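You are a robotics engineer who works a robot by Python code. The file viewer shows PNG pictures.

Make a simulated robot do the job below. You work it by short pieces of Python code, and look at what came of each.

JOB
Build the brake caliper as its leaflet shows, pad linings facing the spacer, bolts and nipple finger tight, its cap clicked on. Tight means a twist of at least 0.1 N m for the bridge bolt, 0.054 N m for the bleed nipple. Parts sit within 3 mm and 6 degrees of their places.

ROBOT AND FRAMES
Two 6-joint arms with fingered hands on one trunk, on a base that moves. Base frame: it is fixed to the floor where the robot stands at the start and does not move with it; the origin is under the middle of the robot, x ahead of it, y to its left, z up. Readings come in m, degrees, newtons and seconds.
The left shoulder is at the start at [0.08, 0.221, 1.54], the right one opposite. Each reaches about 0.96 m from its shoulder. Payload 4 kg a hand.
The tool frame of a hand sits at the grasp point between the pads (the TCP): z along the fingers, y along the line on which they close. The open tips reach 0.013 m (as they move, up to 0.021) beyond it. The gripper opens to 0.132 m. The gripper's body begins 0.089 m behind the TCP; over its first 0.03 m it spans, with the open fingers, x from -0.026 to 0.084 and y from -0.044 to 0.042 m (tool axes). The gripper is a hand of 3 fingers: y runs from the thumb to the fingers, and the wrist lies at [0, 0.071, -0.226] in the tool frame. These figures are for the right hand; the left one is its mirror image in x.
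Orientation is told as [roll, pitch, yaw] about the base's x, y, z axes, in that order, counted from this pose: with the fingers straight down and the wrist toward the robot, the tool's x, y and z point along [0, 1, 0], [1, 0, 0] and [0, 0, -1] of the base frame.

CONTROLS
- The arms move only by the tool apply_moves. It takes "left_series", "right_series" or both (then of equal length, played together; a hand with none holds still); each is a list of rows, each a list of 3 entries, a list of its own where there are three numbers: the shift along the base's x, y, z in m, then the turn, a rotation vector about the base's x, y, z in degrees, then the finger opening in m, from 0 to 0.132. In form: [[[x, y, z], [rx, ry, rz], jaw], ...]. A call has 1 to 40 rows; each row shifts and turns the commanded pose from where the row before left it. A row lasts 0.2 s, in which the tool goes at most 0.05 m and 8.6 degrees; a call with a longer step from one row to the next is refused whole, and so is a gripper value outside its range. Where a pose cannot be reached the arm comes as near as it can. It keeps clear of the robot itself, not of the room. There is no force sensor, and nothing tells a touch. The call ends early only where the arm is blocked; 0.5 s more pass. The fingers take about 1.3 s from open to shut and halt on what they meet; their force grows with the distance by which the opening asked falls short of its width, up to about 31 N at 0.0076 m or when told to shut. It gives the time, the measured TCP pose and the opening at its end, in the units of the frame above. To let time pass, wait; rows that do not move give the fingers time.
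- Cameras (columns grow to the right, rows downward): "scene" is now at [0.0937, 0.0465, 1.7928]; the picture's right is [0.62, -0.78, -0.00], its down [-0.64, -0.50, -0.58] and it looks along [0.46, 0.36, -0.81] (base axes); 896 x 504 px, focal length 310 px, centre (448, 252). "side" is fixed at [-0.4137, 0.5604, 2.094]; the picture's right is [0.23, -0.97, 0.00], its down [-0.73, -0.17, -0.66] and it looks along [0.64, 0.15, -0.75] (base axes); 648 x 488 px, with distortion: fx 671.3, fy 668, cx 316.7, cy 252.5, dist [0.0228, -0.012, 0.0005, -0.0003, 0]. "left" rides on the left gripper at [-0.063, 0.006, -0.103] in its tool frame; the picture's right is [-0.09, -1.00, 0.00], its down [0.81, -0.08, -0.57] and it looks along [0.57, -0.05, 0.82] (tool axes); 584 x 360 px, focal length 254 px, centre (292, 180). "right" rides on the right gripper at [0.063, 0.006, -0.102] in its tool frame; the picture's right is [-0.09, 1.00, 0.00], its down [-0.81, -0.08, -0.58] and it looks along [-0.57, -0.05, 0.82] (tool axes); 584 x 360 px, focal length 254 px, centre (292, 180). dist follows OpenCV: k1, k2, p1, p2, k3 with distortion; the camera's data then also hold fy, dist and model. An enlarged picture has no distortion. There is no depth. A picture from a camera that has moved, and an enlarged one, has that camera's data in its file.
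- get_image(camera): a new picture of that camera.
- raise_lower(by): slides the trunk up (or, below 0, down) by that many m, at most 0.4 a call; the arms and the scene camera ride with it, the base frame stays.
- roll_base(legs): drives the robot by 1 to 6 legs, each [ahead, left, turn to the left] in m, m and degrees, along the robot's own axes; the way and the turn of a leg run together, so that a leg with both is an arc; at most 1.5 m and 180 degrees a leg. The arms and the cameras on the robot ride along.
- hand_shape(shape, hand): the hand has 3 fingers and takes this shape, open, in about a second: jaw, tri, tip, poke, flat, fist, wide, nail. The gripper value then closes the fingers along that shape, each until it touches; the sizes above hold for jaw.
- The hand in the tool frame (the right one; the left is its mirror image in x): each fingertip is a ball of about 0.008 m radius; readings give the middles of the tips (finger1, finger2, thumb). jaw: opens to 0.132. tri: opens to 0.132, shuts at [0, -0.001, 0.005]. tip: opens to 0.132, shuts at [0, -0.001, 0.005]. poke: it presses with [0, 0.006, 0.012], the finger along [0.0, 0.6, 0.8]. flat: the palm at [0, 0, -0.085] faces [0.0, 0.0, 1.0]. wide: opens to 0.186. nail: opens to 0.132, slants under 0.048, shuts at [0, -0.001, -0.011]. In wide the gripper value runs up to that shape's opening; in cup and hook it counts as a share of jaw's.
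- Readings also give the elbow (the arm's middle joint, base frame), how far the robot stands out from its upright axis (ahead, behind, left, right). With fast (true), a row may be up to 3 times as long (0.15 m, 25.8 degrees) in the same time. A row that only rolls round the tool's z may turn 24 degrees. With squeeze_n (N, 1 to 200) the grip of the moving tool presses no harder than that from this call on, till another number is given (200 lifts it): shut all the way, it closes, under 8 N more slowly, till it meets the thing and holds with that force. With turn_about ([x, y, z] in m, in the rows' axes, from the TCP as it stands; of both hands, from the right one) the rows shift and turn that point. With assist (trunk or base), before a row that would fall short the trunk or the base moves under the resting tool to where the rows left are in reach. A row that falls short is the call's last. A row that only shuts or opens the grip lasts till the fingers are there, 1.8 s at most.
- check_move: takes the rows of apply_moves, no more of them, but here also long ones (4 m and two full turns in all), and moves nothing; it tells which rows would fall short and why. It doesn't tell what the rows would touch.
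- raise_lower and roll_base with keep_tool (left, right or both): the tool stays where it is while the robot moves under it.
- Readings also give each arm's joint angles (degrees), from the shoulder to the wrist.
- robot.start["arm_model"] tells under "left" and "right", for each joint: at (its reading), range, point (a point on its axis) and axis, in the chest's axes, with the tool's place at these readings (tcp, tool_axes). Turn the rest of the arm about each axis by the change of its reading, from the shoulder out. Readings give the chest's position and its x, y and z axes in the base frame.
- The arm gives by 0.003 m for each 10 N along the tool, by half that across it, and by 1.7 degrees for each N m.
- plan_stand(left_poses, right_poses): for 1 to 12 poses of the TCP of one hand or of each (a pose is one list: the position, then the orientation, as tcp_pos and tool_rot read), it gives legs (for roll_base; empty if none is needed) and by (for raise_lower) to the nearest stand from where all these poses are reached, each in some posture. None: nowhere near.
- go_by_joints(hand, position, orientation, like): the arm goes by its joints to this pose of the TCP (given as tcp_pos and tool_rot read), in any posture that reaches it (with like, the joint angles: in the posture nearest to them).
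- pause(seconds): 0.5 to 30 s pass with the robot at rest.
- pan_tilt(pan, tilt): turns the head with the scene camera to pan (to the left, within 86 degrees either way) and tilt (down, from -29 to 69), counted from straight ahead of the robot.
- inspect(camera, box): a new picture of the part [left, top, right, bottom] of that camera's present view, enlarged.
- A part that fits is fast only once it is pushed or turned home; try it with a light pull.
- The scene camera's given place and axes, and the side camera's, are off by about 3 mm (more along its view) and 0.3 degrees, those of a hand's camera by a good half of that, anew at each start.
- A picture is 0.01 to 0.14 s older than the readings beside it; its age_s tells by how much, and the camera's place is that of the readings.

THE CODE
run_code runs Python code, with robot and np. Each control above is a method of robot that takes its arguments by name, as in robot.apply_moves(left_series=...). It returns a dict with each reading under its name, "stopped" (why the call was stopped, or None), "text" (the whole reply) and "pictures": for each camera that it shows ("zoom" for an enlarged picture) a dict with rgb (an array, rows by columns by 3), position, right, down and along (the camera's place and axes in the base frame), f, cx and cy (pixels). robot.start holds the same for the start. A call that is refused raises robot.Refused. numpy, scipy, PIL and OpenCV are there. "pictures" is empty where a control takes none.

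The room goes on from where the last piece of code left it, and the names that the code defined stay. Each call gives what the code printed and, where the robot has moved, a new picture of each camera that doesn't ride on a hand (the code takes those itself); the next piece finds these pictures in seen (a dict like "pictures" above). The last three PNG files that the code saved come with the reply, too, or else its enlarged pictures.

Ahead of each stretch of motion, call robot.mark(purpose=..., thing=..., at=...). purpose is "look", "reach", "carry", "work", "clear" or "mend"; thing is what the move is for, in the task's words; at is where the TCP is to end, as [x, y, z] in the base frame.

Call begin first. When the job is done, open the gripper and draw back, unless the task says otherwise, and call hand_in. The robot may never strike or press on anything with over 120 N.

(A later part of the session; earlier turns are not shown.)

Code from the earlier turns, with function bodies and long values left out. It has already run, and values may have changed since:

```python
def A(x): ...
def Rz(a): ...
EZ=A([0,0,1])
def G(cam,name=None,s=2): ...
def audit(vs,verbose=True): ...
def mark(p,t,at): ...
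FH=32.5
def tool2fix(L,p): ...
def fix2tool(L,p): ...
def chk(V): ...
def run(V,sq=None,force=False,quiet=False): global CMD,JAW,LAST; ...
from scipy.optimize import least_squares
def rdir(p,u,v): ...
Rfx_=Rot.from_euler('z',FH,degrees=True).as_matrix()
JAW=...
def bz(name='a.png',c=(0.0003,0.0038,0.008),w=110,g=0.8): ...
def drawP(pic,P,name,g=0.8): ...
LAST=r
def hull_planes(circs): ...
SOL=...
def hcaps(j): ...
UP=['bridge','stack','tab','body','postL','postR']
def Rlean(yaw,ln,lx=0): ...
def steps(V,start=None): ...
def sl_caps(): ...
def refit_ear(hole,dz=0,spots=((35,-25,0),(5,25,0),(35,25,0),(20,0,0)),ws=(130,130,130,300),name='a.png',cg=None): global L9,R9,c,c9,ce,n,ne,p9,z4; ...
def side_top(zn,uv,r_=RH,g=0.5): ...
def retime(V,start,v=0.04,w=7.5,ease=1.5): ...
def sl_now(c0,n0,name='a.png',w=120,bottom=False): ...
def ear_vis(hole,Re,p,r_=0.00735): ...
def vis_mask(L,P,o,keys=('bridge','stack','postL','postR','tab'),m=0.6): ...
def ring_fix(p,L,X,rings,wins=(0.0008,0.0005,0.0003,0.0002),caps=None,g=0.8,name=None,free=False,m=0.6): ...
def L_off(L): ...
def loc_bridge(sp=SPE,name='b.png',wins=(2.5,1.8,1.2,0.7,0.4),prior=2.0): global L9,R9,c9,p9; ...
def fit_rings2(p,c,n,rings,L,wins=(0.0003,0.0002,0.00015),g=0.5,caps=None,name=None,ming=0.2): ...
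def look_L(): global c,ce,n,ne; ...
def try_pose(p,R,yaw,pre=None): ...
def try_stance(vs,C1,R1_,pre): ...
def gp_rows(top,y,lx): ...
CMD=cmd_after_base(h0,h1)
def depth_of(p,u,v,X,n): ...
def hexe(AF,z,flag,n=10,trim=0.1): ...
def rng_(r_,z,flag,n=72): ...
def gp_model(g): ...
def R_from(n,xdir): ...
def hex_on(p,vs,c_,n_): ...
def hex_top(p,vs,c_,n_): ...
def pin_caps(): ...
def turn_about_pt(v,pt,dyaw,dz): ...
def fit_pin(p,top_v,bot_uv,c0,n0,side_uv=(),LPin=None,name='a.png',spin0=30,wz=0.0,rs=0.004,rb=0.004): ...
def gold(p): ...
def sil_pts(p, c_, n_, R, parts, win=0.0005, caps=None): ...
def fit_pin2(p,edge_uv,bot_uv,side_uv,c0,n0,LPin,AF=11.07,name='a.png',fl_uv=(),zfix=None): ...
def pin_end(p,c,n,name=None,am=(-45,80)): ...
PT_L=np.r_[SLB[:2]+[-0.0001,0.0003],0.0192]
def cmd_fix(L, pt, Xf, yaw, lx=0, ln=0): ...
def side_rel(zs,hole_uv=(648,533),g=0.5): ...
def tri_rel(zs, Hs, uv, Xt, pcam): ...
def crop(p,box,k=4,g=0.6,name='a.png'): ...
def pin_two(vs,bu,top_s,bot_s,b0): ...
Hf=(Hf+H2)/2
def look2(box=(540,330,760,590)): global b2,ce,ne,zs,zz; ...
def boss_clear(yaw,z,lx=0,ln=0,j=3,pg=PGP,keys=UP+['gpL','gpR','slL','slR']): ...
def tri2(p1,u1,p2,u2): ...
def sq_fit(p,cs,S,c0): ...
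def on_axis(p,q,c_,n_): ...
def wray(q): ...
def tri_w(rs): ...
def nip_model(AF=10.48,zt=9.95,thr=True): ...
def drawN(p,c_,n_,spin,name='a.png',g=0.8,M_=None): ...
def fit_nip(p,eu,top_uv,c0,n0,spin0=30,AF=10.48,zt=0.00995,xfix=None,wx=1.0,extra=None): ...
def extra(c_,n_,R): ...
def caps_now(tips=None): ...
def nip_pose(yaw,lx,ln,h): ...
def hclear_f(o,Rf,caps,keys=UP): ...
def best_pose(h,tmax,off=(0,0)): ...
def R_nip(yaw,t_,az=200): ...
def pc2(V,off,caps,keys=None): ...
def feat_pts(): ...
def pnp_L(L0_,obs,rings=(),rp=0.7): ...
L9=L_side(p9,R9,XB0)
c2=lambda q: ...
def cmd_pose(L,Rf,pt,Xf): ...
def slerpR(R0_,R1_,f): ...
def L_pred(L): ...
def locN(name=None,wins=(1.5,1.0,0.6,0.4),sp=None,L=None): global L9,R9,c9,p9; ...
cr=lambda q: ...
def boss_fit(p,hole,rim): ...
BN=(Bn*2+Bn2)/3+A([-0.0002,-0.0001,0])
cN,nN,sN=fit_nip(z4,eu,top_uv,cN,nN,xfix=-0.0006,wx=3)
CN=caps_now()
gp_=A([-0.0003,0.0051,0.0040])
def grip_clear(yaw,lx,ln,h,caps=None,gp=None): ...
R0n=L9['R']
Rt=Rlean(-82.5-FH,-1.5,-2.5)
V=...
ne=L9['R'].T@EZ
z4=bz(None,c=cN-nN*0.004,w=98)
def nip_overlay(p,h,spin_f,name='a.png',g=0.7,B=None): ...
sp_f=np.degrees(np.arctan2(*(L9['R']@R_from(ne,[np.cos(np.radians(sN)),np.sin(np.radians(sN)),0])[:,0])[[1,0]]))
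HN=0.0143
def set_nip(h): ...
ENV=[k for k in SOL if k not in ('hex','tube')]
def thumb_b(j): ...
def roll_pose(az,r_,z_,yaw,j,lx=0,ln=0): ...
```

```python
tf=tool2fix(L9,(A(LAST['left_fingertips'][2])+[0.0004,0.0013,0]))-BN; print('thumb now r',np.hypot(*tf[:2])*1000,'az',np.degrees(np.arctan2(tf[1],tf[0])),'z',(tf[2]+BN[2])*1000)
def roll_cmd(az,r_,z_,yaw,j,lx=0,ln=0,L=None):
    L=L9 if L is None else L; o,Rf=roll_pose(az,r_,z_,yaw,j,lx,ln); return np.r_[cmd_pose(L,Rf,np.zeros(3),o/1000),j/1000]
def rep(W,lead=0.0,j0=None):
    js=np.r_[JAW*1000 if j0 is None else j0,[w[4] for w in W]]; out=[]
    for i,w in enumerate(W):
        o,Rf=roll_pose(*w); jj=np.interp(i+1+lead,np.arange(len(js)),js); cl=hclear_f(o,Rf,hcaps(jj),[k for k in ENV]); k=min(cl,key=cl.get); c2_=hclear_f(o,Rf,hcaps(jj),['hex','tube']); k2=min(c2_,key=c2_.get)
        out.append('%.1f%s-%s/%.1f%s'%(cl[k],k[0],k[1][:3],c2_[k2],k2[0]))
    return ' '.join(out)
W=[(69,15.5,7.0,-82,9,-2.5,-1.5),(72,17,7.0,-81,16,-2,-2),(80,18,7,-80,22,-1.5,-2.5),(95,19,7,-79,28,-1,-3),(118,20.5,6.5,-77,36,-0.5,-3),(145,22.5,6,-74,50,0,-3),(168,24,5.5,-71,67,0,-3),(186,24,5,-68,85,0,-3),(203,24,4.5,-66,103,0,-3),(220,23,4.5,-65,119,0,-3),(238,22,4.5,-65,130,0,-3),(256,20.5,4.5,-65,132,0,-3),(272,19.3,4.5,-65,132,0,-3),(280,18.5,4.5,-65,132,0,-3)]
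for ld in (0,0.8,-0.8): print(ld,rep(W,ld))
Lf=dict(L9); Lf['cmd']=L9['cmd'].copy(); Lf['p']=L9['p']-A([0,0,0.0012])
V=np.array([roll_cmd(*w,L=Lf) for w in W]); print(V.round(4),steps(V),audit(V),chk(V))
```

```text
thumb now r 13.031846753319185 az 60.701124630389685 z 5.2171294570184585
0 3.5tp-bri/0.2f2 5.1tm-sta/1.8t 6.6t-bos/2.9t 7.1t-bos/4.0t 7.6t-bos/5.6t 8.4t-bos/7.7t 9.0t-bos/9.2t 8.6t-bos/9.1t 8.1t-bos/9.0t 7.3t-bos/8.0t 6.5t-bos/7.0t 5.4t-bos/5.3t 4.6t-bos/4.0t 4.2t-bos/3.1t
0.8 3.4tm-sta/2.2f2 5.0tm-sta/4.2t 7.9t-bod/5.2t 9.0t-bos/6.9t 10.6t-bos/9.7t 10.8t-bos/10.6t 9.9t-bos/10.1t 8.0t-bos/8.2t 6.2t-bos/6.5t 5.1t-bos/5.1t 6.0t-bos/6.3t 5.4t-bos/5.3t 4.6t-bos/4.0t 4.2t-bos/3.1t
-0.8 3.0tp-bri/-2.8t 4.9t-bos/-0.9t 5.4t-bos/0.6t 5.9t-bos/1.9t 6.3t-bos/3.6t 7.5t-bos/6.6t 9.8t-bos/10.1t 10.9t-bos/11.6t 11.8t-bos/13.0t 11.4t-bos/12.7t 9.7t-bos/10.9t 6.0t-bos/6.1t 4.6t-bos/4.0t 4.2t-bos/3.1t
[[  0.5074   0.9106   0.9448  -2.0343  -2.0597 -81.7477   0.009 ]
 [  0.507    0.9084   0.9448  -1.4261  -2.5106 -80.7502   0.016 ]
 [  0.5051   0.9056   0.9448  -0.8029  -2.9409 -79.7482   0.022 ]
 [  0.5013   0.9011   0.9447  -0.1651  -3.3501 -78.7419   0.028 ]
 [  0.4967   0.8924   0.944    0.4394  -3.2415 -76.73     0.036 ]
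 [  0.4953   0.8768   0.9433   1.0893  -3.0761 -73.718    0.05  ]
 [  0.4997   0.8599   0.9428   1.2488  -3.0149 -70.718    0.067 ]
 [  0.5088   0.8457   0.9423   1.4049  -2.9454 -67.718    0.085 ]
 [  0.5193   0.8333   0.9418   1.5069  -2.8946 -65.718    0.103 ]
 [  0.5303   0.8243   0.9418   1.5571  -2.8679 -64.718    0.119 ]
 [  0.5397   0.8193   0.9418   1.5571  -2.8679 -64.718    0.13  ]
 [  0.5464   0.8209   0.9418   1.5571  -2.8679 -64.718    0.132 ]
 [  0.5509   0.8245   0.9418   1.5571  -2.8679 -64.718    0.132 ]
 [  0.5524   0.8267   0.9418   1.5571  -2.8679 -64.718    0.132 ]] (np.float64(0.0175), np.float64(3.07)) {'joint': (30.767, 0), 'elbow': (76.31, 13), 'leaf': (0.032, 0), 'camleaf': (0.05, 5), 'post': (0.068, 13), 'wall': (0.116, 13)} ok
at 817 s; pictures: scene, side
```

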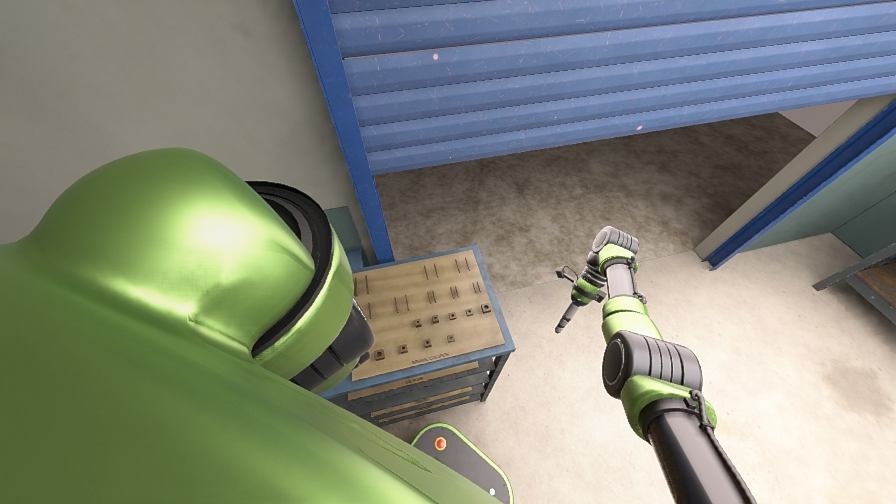

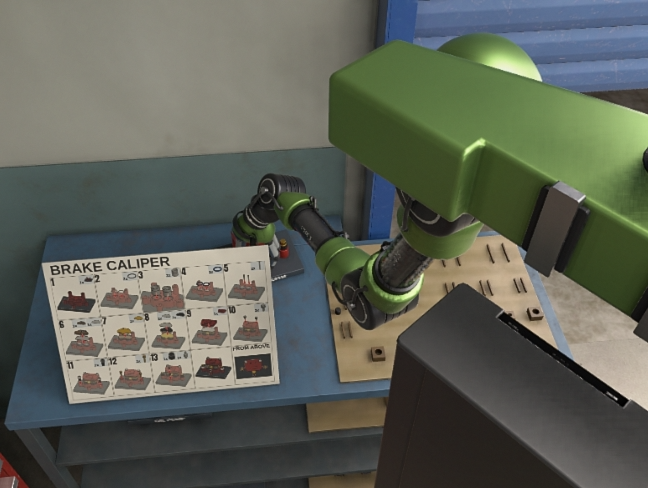

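```python
W0=[(63,16.6,6.4,-82,8,-2.5,-1.5),(67,17.6,6.8,-81.5,14,-2.2,-1.8),(71,18,7.0,-81,17,-2,-2)]
for ld in (0,0.8,-0.8): print(ld,rep(W0,ld))
V=np.array([roll_cmd(*w,L=Lf) for w in W0]); print((V[:,:3]-CMD[:3]).round(4),chk(V))
mark('clear','bleed nipple',V[-1]); r=run(V,sq=4,force=True); print(LAST['left_fingertips']); locN(L=L_pred(Lf))
z4=bz(None,c=fix2tool(L9,BN+[0,0,0.011]),w=98); nip_overlay(z4,0.0143,sp_f)
```

```text
0 1.8tm-sta/-0.3f1 3.3tm-sta/2.4t 4.9tm-sta/2.8t
0.8 1.6tm-sta/1.2f1 3.2tm-sta/3.6t 4.9tm-sta/2.8t
-0.8 1.7tp-bri/-1.8f1 3.4tp-bri/0.0t 4.9tm-sta/1.7t
[[-0.0002 -0.0002  0.0018]
 [-0.001  -0.0024  0.0022]
 [-0.002  -0.0037  0.0024]] ok
t 818.0 stop None | tcp [0.5093 0.9064 0.9409] tilt [-1.72 -2.51] yaw -80.76 | meas-cmd mm [ 2.2 -2.6 -3.9] [-0.29  0.   -0.01] | open 0.0191 trunk 1.5793
[[-0.0123, 0.0153, 0.0044], [0.0126, 0.0173, 0.0046], [-0.0007, -0.0192, 0.0039]]
part at [ 44.01 -14.83 -32.9 ] a [ 0.9145 -0.404   0.0191] up [ 0.0358  0.0338 -0.9988] n 293 inl 211 med 0.057 g [18.8  24.15  1.88  9.97  4.45  3.53 12.  ]
tool [ -45.51    2.78   11.27   -2.6    -1.1  -113.81] vs pred [-1.09 -0.24 -0.28]
at 818 s; pictures: scene, side, a.png
```

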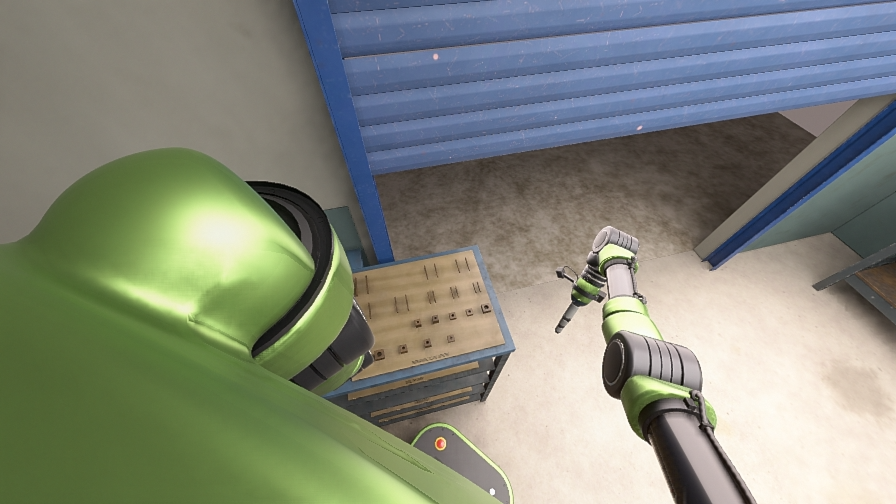

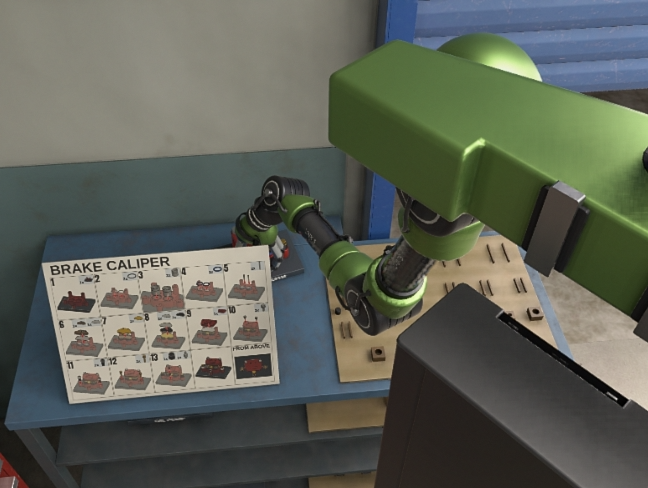

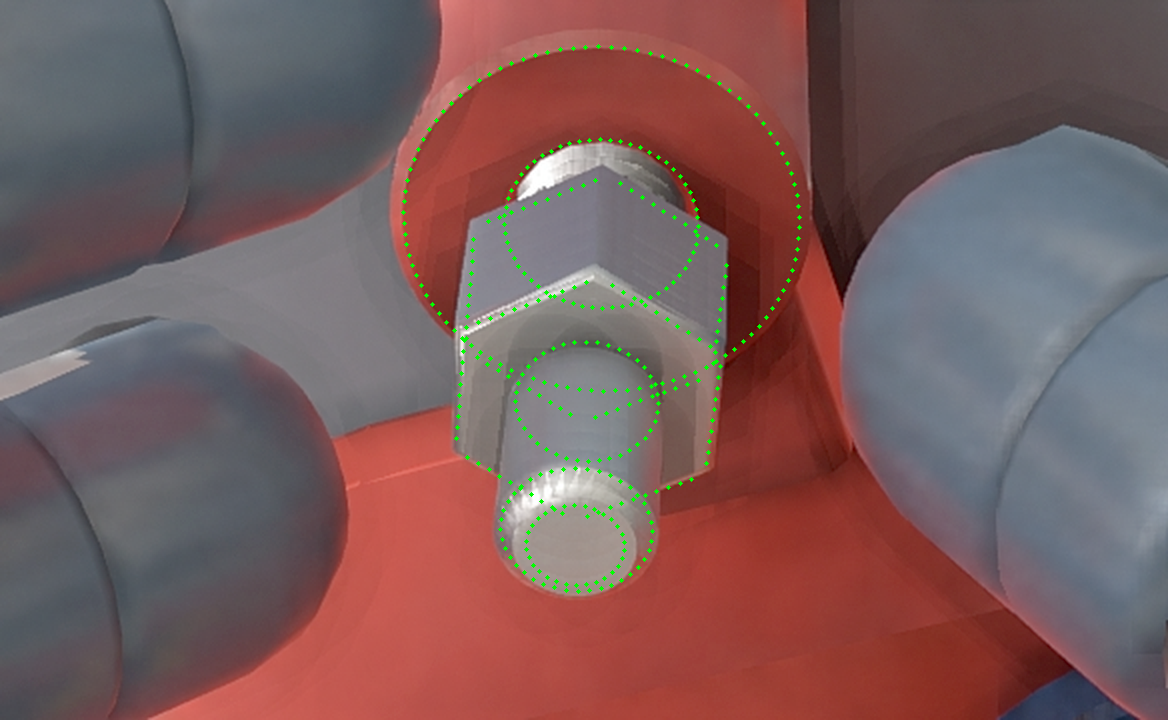

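```python
W=[(82,19,7,-80,23,-1.5,-2.5),(98,20,7,-79,30,-1,-3),(120,21,6.5,-77,39,-0.5,-3),(146,23,6,-74,52,0,-3),(168,24,5.5,-71,68,0,-3),(186,24,5,-68,85,0,-3),(203,24,4.5,-66,103,0,-3),(220,24,4.5,-65,119,0,-3),(238,23,4.5,-65,130,0,-3),(255,22,4.5,-65,132,0,-3),(268,21,4.5,-65,132,0,-3),(275,20.5,4.5,-65,132,0,-3)]
for ld in (0,0.8,-0.8): print(ld,rep(W,ld))
V=np.array([roll_cmd(*w) for w in W]); print(steps(V),audit(V),chk(V))
mark('reach','bleed nipple',V[-1]); r=run(V,sq=200); print(LAST['left_fingertips'])
Lp=L_pred(L9); G('left','b.png'); z4=bz('a.png',c=fix2tool(Lp,BN+[0,-0.008,0.011]),w=130)
```

```text
0 7.2t-bos/3.9t 7.7t-bos/5.0t 7.9t-bos/6.1t 8.8t-bos/8.2t 9.0t-bos/9.2t 8.6t-bos/9.1t 8.1t-bos/9.0t 8.1t-bos/9.0t 7.3t-bos/8.0t 6.5t-bos/6.8t 5.8t-bos/5.8t 5.5t-bos/5.2t
0.8 8.2t-bod/6.6t 9.9t-bos/8.2t 10.7t-bos/9.7t 11.0t-bos/10.8t 9.8t-bos/10.0t 8.0t-bos/8.2t 6.2t-bos/6.5t 5.8t-bos/6.1t 6.7t-bos/7.3t 6.5t-bos/6.8t 5.8t-bos/5.8t 5.5t-bos/5.2t
-0.8 5.9t-bos/1.6t 6.3t-bos/2.6t 6.5t-bos/4.0t 7.9t-bos/7.2t 9.7t-bos/10.0t 10.7t-bos/11.4t 11.8t-bos/13.0t 12.3t-bos/13.7t 10.6t-bos/11.9t 7.1t-bos/7.6t 5.8t-bos/5.8t 5.5t-bos/5.2t
(np.float64(0.0168), np.float64(3.07)) {'joint': (31.097, 8), 'elbow': (76.359, 11), 'leaf': (0.034, 0), 'camleaf': (0.051, 3), 'post': (0.066, 11), 'wall': (0.116, 11)} ok
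t 820.9 stop None | tcp [0.5551 0.8239 0.9374] tilt [ 1.62 -2.88] yaw -64.21 | meas-cmd mm [ 1.9 -1.  -4.7] [ 0.12 -0.04  0.24] | open 0.1319 trunk 1.5793
[[-0.0118, 0.0741, 0.0065], [0.0125, 0.0731, 0.0045], [-0.0004, -0.0759, 0.0038]]
at 821 s; pictures: scene, side, b.png, a.png
```

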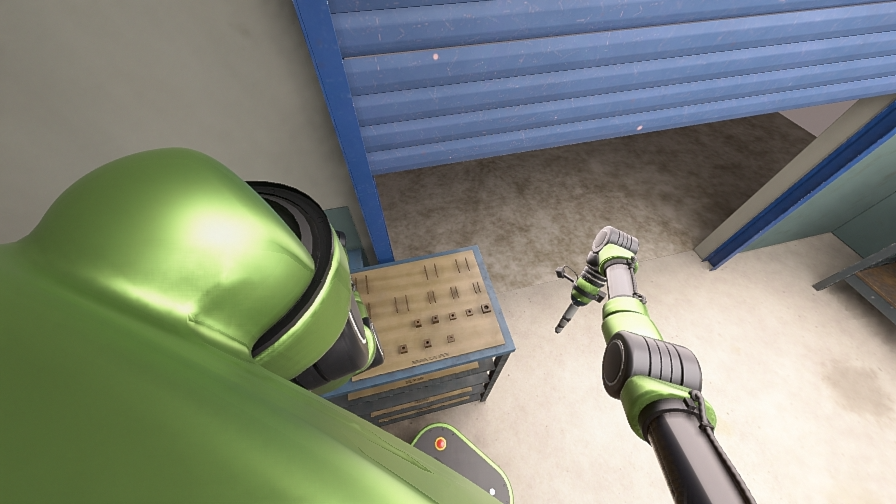

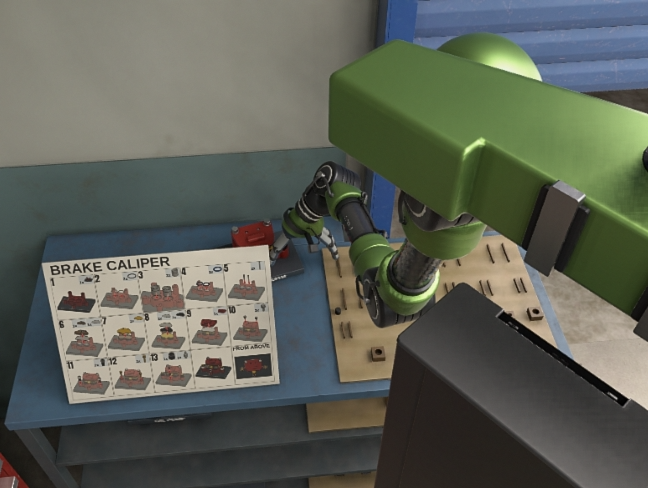

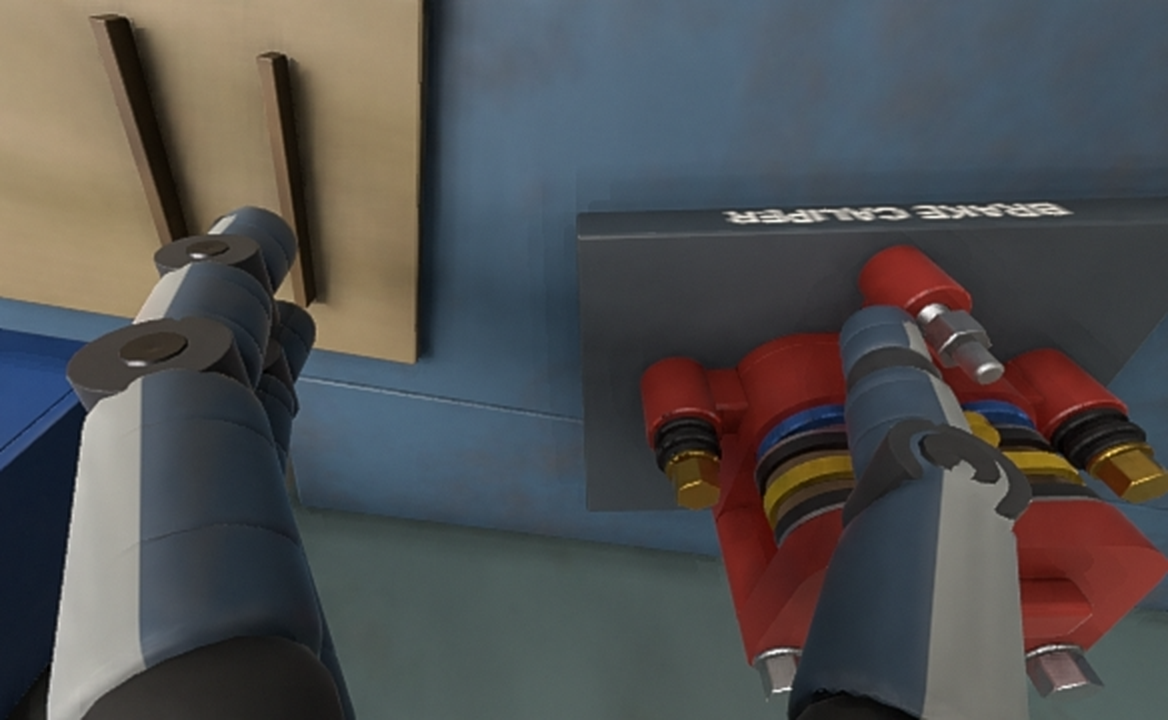

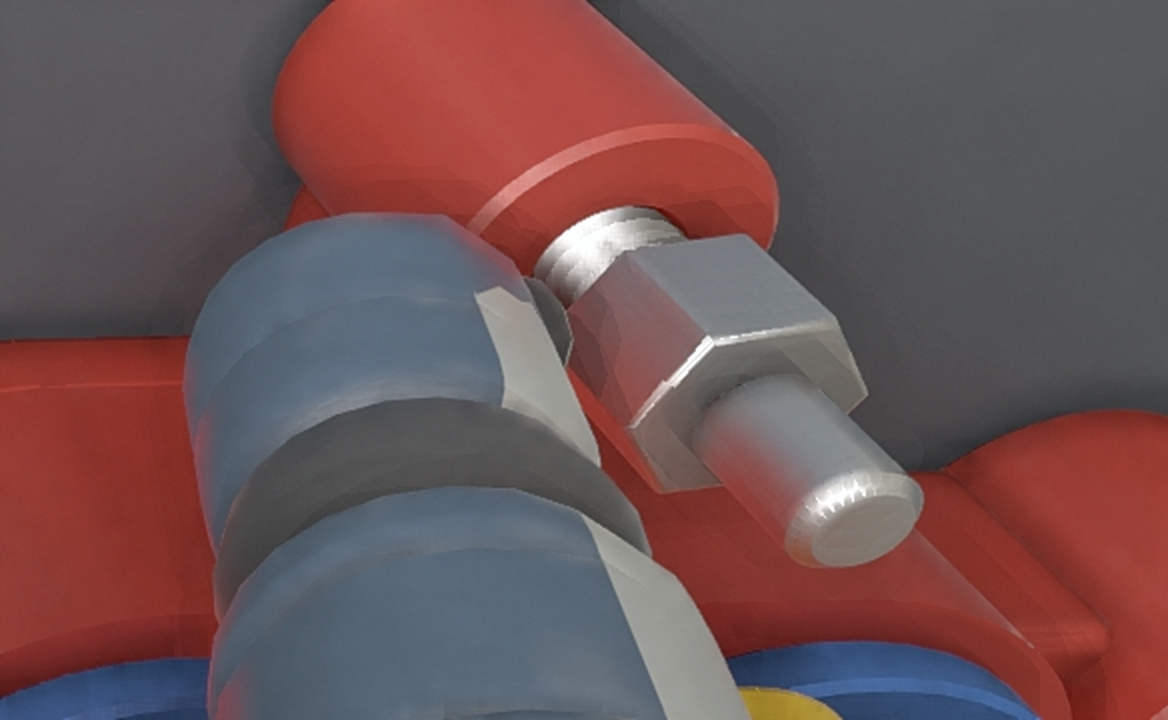

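```python
GPR=np.r_[Hf[:2]+[-0.0002,0.0001],0.0190]; GPL=np.r_[PT_L[:2],0.0190]
def overlay_all(L,h,spin,w=130):
    zs_=[bz(None,c=fix2tool(L,X),w=w_) for X,w_ in ((BN+[0,-0.006,0.009],w),(GPR-[0,0,0.006],100),(GPL-[0,0,0.006],130))]
    Rn=Rz(spin); M_=np.vstack([nip_model(),rng_(4.36,-h*1000,0,60),rng_(8.9,-h*1000,0,100)]); hx=hexe(11.07,0,0)[:,:3]@Rz(30).T/1000
    P=np.vstack([BN+[0,0,h]+M_[:,:3]@Rn.T/1000,GPR+hx,GPL+hx]); P=np.array([fix2tool(L,X) for X in P])
    return zs_,P
zs_,P=overlay_all(Lp,0.0143,sp_f)
for z_,nm in zip(zs_,'abc'): drawP(z_,P,nm+'.png',0.7)
```

```text
at 821 s; pictures: a.png, b.png, c.png
```

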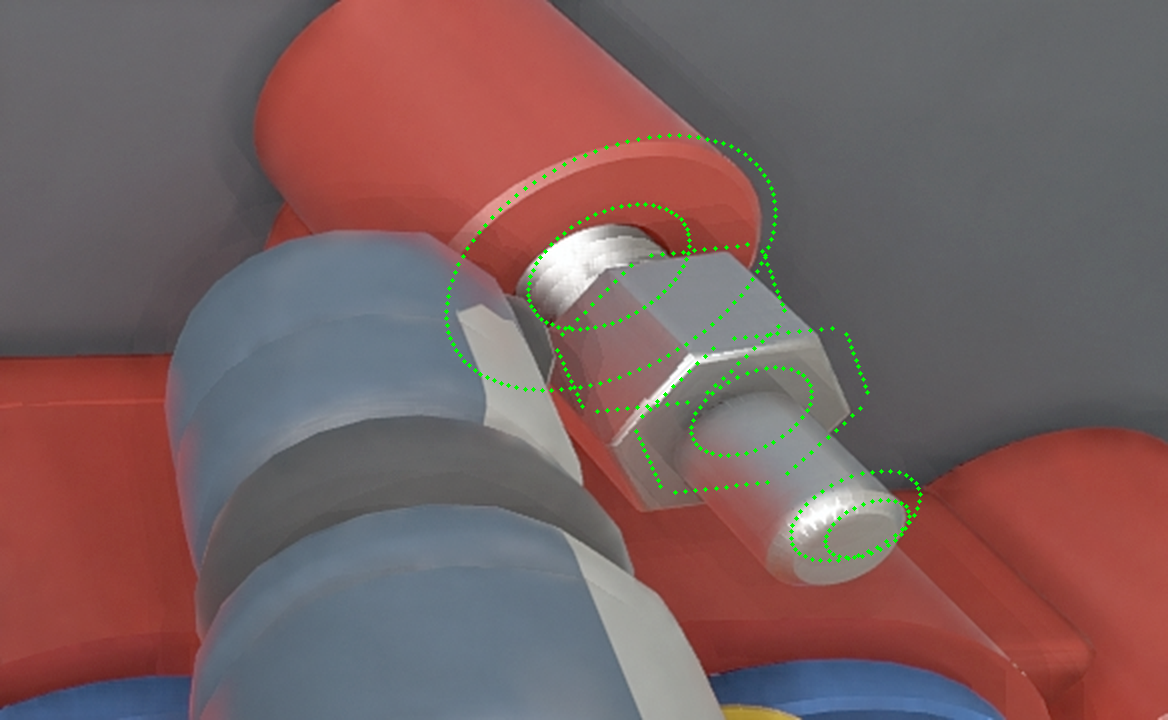

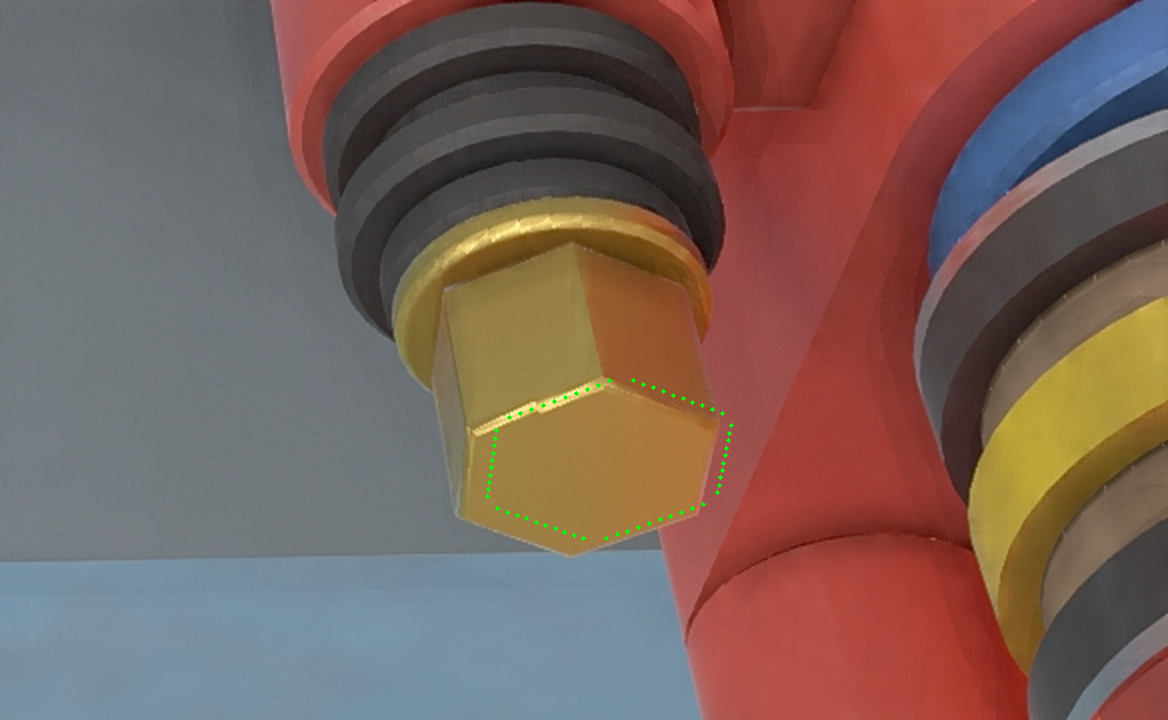

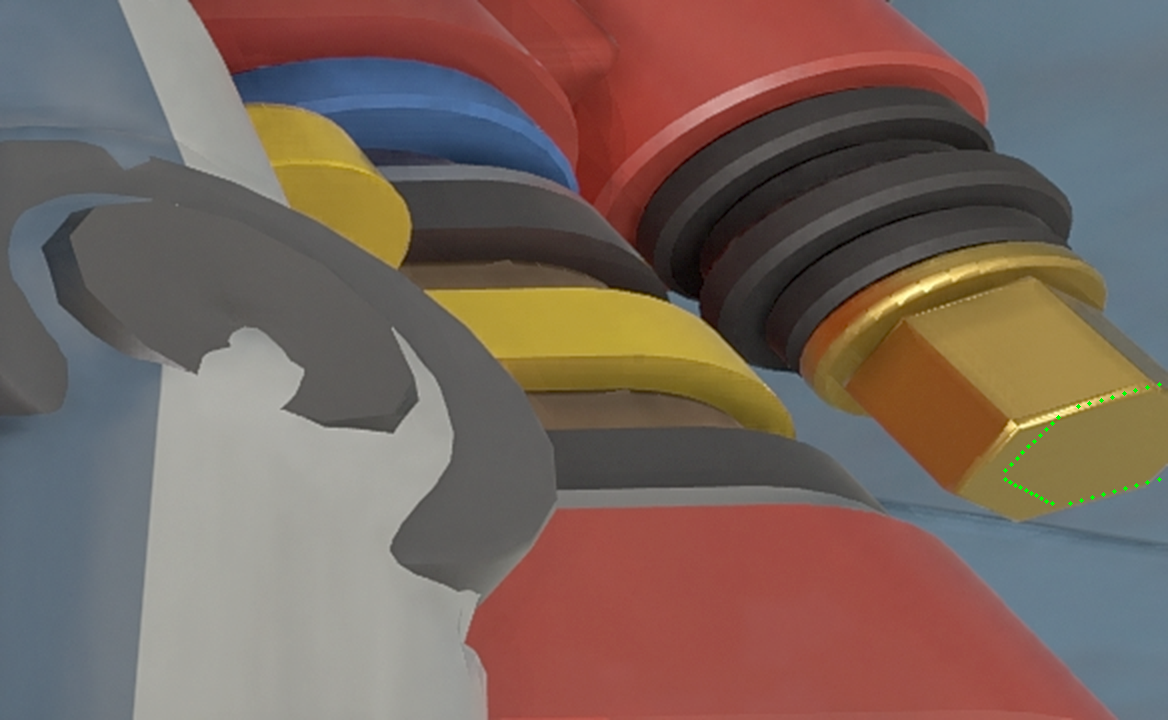

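```python
za,zb_,zc_=zs_; cn=lambda G_,az:G_+0.00635*A([np.cos(np.radians(az)),np.sin(np.radians(az)),0])
L9=pnp_L(Lp,[(za,(730.5,428),BN+[0,0,0.0143],1),(za,(851,549),BN+[0,0,0.02425],1),(zb_,(588,470),GPR,1),(zc_,(1015,428),cn(GPL,180),0.5),(zc_,(958,489),cn(GPL,240),0.5),(zc_,(1018,520),cn(GPL,300),0.5)],[(za,[(470,250),(520,202),(590,165),(660,153),(720,163),(752,195)],BN,0.0089,0.7)],rp=0.4)
print('vs pred',((L9['p']-Lp['p'])*1000).round(2))
sil=[(166,405),(178,338),(212,286),(275,247),(345,231)]; o=A(za['position'])
for R_ in (9.0,9.5,10.0):
    s=least_squares(lambda x:[np.linalg.norm(np.cross(A([x[0],x[1],x[2]])-o*1000,rdir(za,*q)/np.linalg.norm(rdir(za,*q))))-R_ for q in sil]+[(x[2]-4)*0.3],[0.4,-73.7,4]); print(R_,s.x.round(2),s.fun.round(2))
tf=tool2fix(L9,thumb_b(132)/1000)-BN; print('thumb r',np.hypot(*tf[:2])*1000,'az',np.degrees(np.arctan2(tf[1],tf[0])),'z',(tf[2]+BN[2])*1000)
```

```text
tool [-50.85 -92.74   8.07  -0.15  -2.68 -96.21] res [0.29 0.1  0.07 0.01 0.06 0.06 0.15 0.1  0.12 1.48 0.63 2.52 0.14 1.06 1.95 1.09 0.25 0.72 0.1  0.01 0.13 0.12 0.19 0.08 0.06 0.11 0.49]
vs pred [ 0.95  0.18 -0.4 ]
9.0 [ -0.77 -74.2    4.01] [-0.01 -0.03  0.07 -0.03 -0.01  0.  ]
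9.5 [ -0.37 -74.87   4.05] [-0.1   0.01  0.14 -0.01 -0.09  0.01]
10.0 [  0.02 -75.52   4.07] [-0.18  0.04  0.21  0.02 -0.17  0.02]
thumb r 20.050859393173198 az -86.9587228490089 z 4.2711357458946555
at 821 s; pictures: none, as the robot has not moved
```

```python
L9=pnp_L(Lp,[(za,(730.5,428),BN+[0,0,0.0143],1),(za,(851,549),BN+[0,0,0.02425],1),(zb_,(588,470),GPR,1)],[(za,[(470,250),(520,202),(590,165),(660,153),(720,163),(752,195)],BN,0.0089,0.7)],rp=0.3)
print('vs pred',((L9['p']-Lp['p'])*1000).round(2)); LRoll=dict(L9)
TB=A([-0.5,-74.5,4.0])
def rc(az,r_,z_,L=None):
    L=LRoll if L is None else L; X=np.r_[BN[:2]*1000+r_*A([np.cos(np.radians(az)),np.sin(np.radians(az))]),z_]
    return np.r_[L['cmd'][:3]+Rfx_@((X-L['R']@TB)/1000-L['p']),L['cmd'][3:],0.132]
def thumb_at(L):
    tf=tool2fix(L,TB/1000)-BN; return round(np.hypot(*tf[:2])*1000,2),round(np.degrees(np.arctan2(tf[1],tf[0]))%360,1),round((tf[2]+BN[2])*1000,2)
print(thumb_at(L9))
def arc(r_,z_,a0=280,a1=80,step=18,rout=19,aout=74):
    n_=int(np.ceil((a0-a1)/step)); W=[(a0+1,16.5,z_),(a0-5,(r_+14.2)/2,z_)]+[(a,r_,z_) for a in np.linspace(a0-5,a1,n_+1)[1:]]+[(a1-4,15.5,z_),(aout,rout,z_)]
    return W
def rows_roll(W): return np.array([rc(*w) for w in W])
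V=rows_roll(arc(13.0,4.3)); pc=pc2(V,L_off(LRoll),hcaps(133),[k for k in ENV if k!='boss']); print(len(V),steps(V),chk(V),audit(V),[p_[0] for p_ in pc])
```

```text
tool [-52.37 -92.35   8.52  -0.63  -3.08 -97.26] res [0.24 0.07 0.07 0.07 0.03 0.01 0.04 0.03 0.03 0.17 0.08 0.03 0.01 0.07 0.04 0.12 0.05 0.12]
vs pred [-0.57  0.57  0.04]
(np.float64(18.92), np.float64(270.4), np.float64(4.19))
16 (np.float64(0.0041), np.float64(0.0)) ok {'joint': (31.847, 3), 'elbow': (75.486, 15), 'leaf': (0.089, 15), 'camleaf': (0.089, 10), 'post': (0.067, 0), 'wall': (0.113, 0)} [4.7, 4.7, 7.4, 10.0, 12.1, 13.6, 14.5, 14.8, 14.3, 13.3, 11.7, 9.5, 6.8, 3.7, 3.9, 5.1]
at 821 s; pictures: scene, side
```

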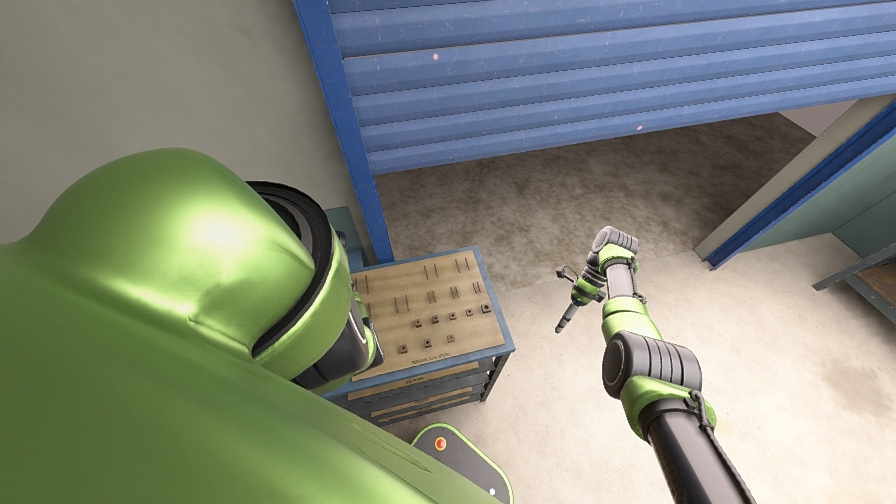

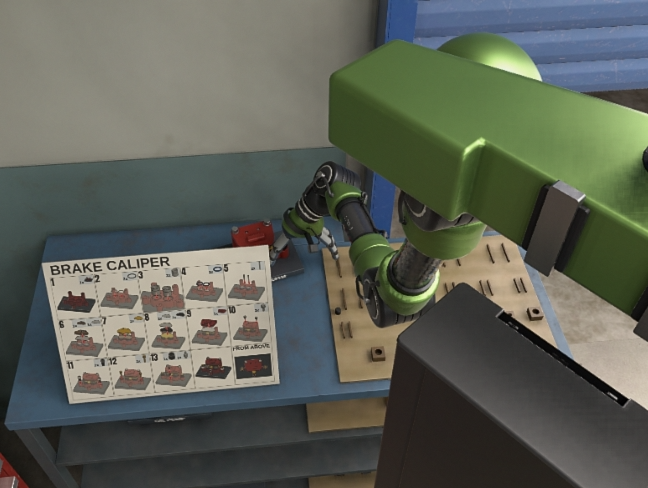

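```python
Varc=V.copy(); mark('work','bleed nipple',V[-1]); r=run(V[:4],sq=200,force=True); print(LAST['left_fingertips'])
Lp=L_pred(LRoll); zs_,P=overlay_all(Lp,0.0143,sp_f); drawP(zs_[0],P,'a.png',0.7)
```

```text
t 822.2 stop None | tcp [0.5474 0.8265 0.9381] tilt [ 1.66 -2.97] yaw -64.21 | meas-cmd mm [ 3.3 -1.3 -4.1] [ 0.17 -0.13  0.24] | open 0.1309 trunk 1.5796
[[-0.0118, 0.0741, 0.0065], [0.0125, 0.0731, 0.0045], [0.0001, -0.0733, 0.0049]]
at 822 s; pictures: scene, side, a.png
```

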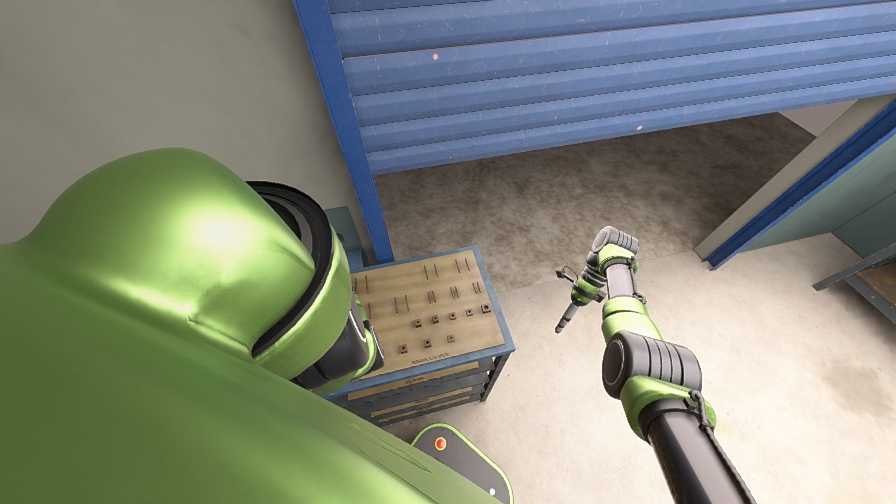

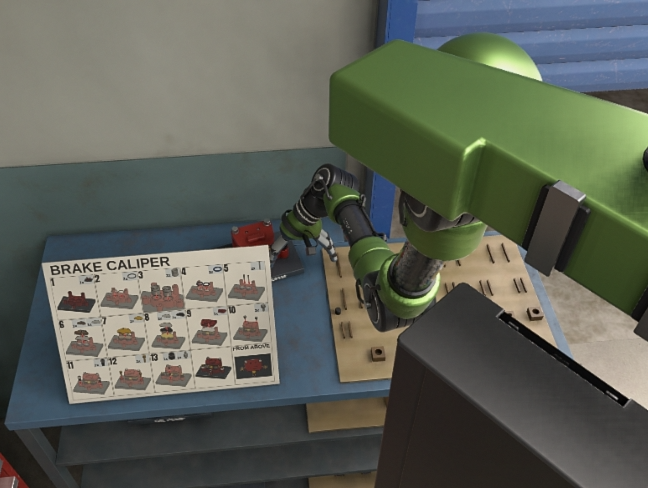

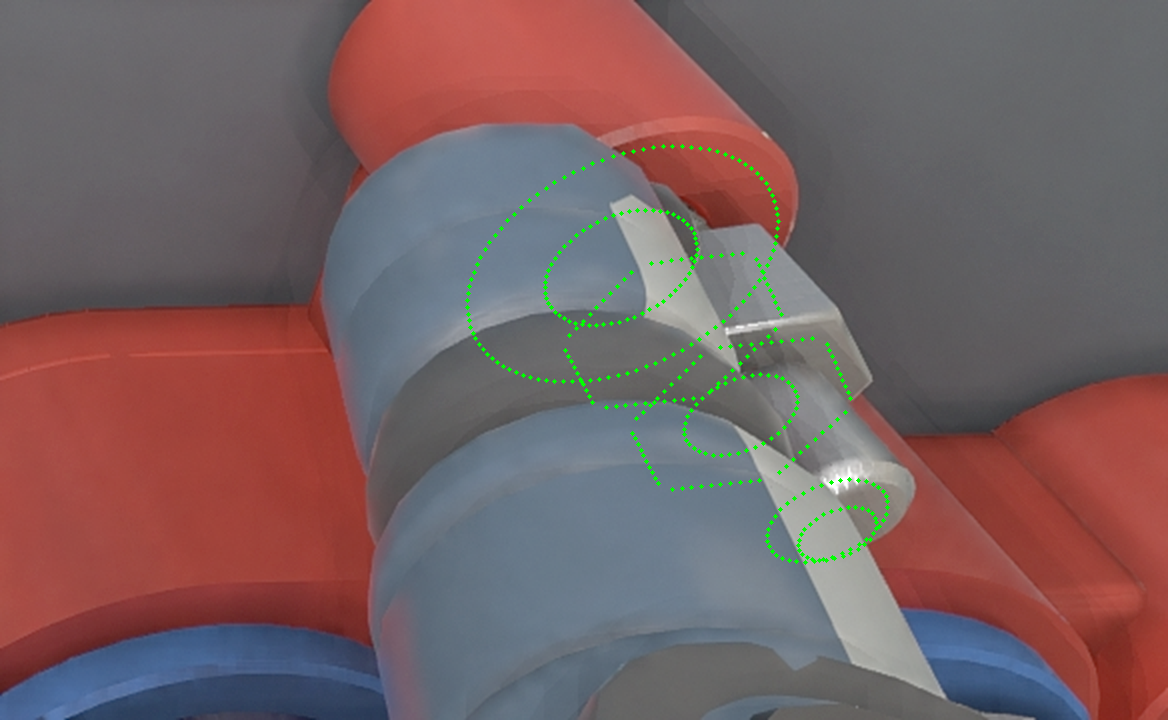

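```python
r=run(Varc[4:],sq=200,force=True); print(LAST['left_fingertips'])
Lp=L_pred(LRoll); zs_,P=overlay_all(Lp,0.0143,sp_f,w=110); z4=bz(None,c=fix2tool(Lp,BN+[0,0.003,0.009]),w=110); drawP(z4,P,'a.png',0.7); G('left','b.png')
```

```text
t 825.1 stop None | tcp [0.5395 0.857  0.9383] tilt [ 1.66 -2.97] yaw -64.21 | meas-cmd mm [ 2.  -2.  -3.9] [ 0.17 -0.13  0.24] | open 0.1312 trunk 1.5796
[[-0.0118, 0.0741, 0.0065], [0.0125, 0.0731, 0.0045], [-0.0003, -0.0725, 0.005]]
at 825 s; pictures: scene, side, a.png, b.png
```

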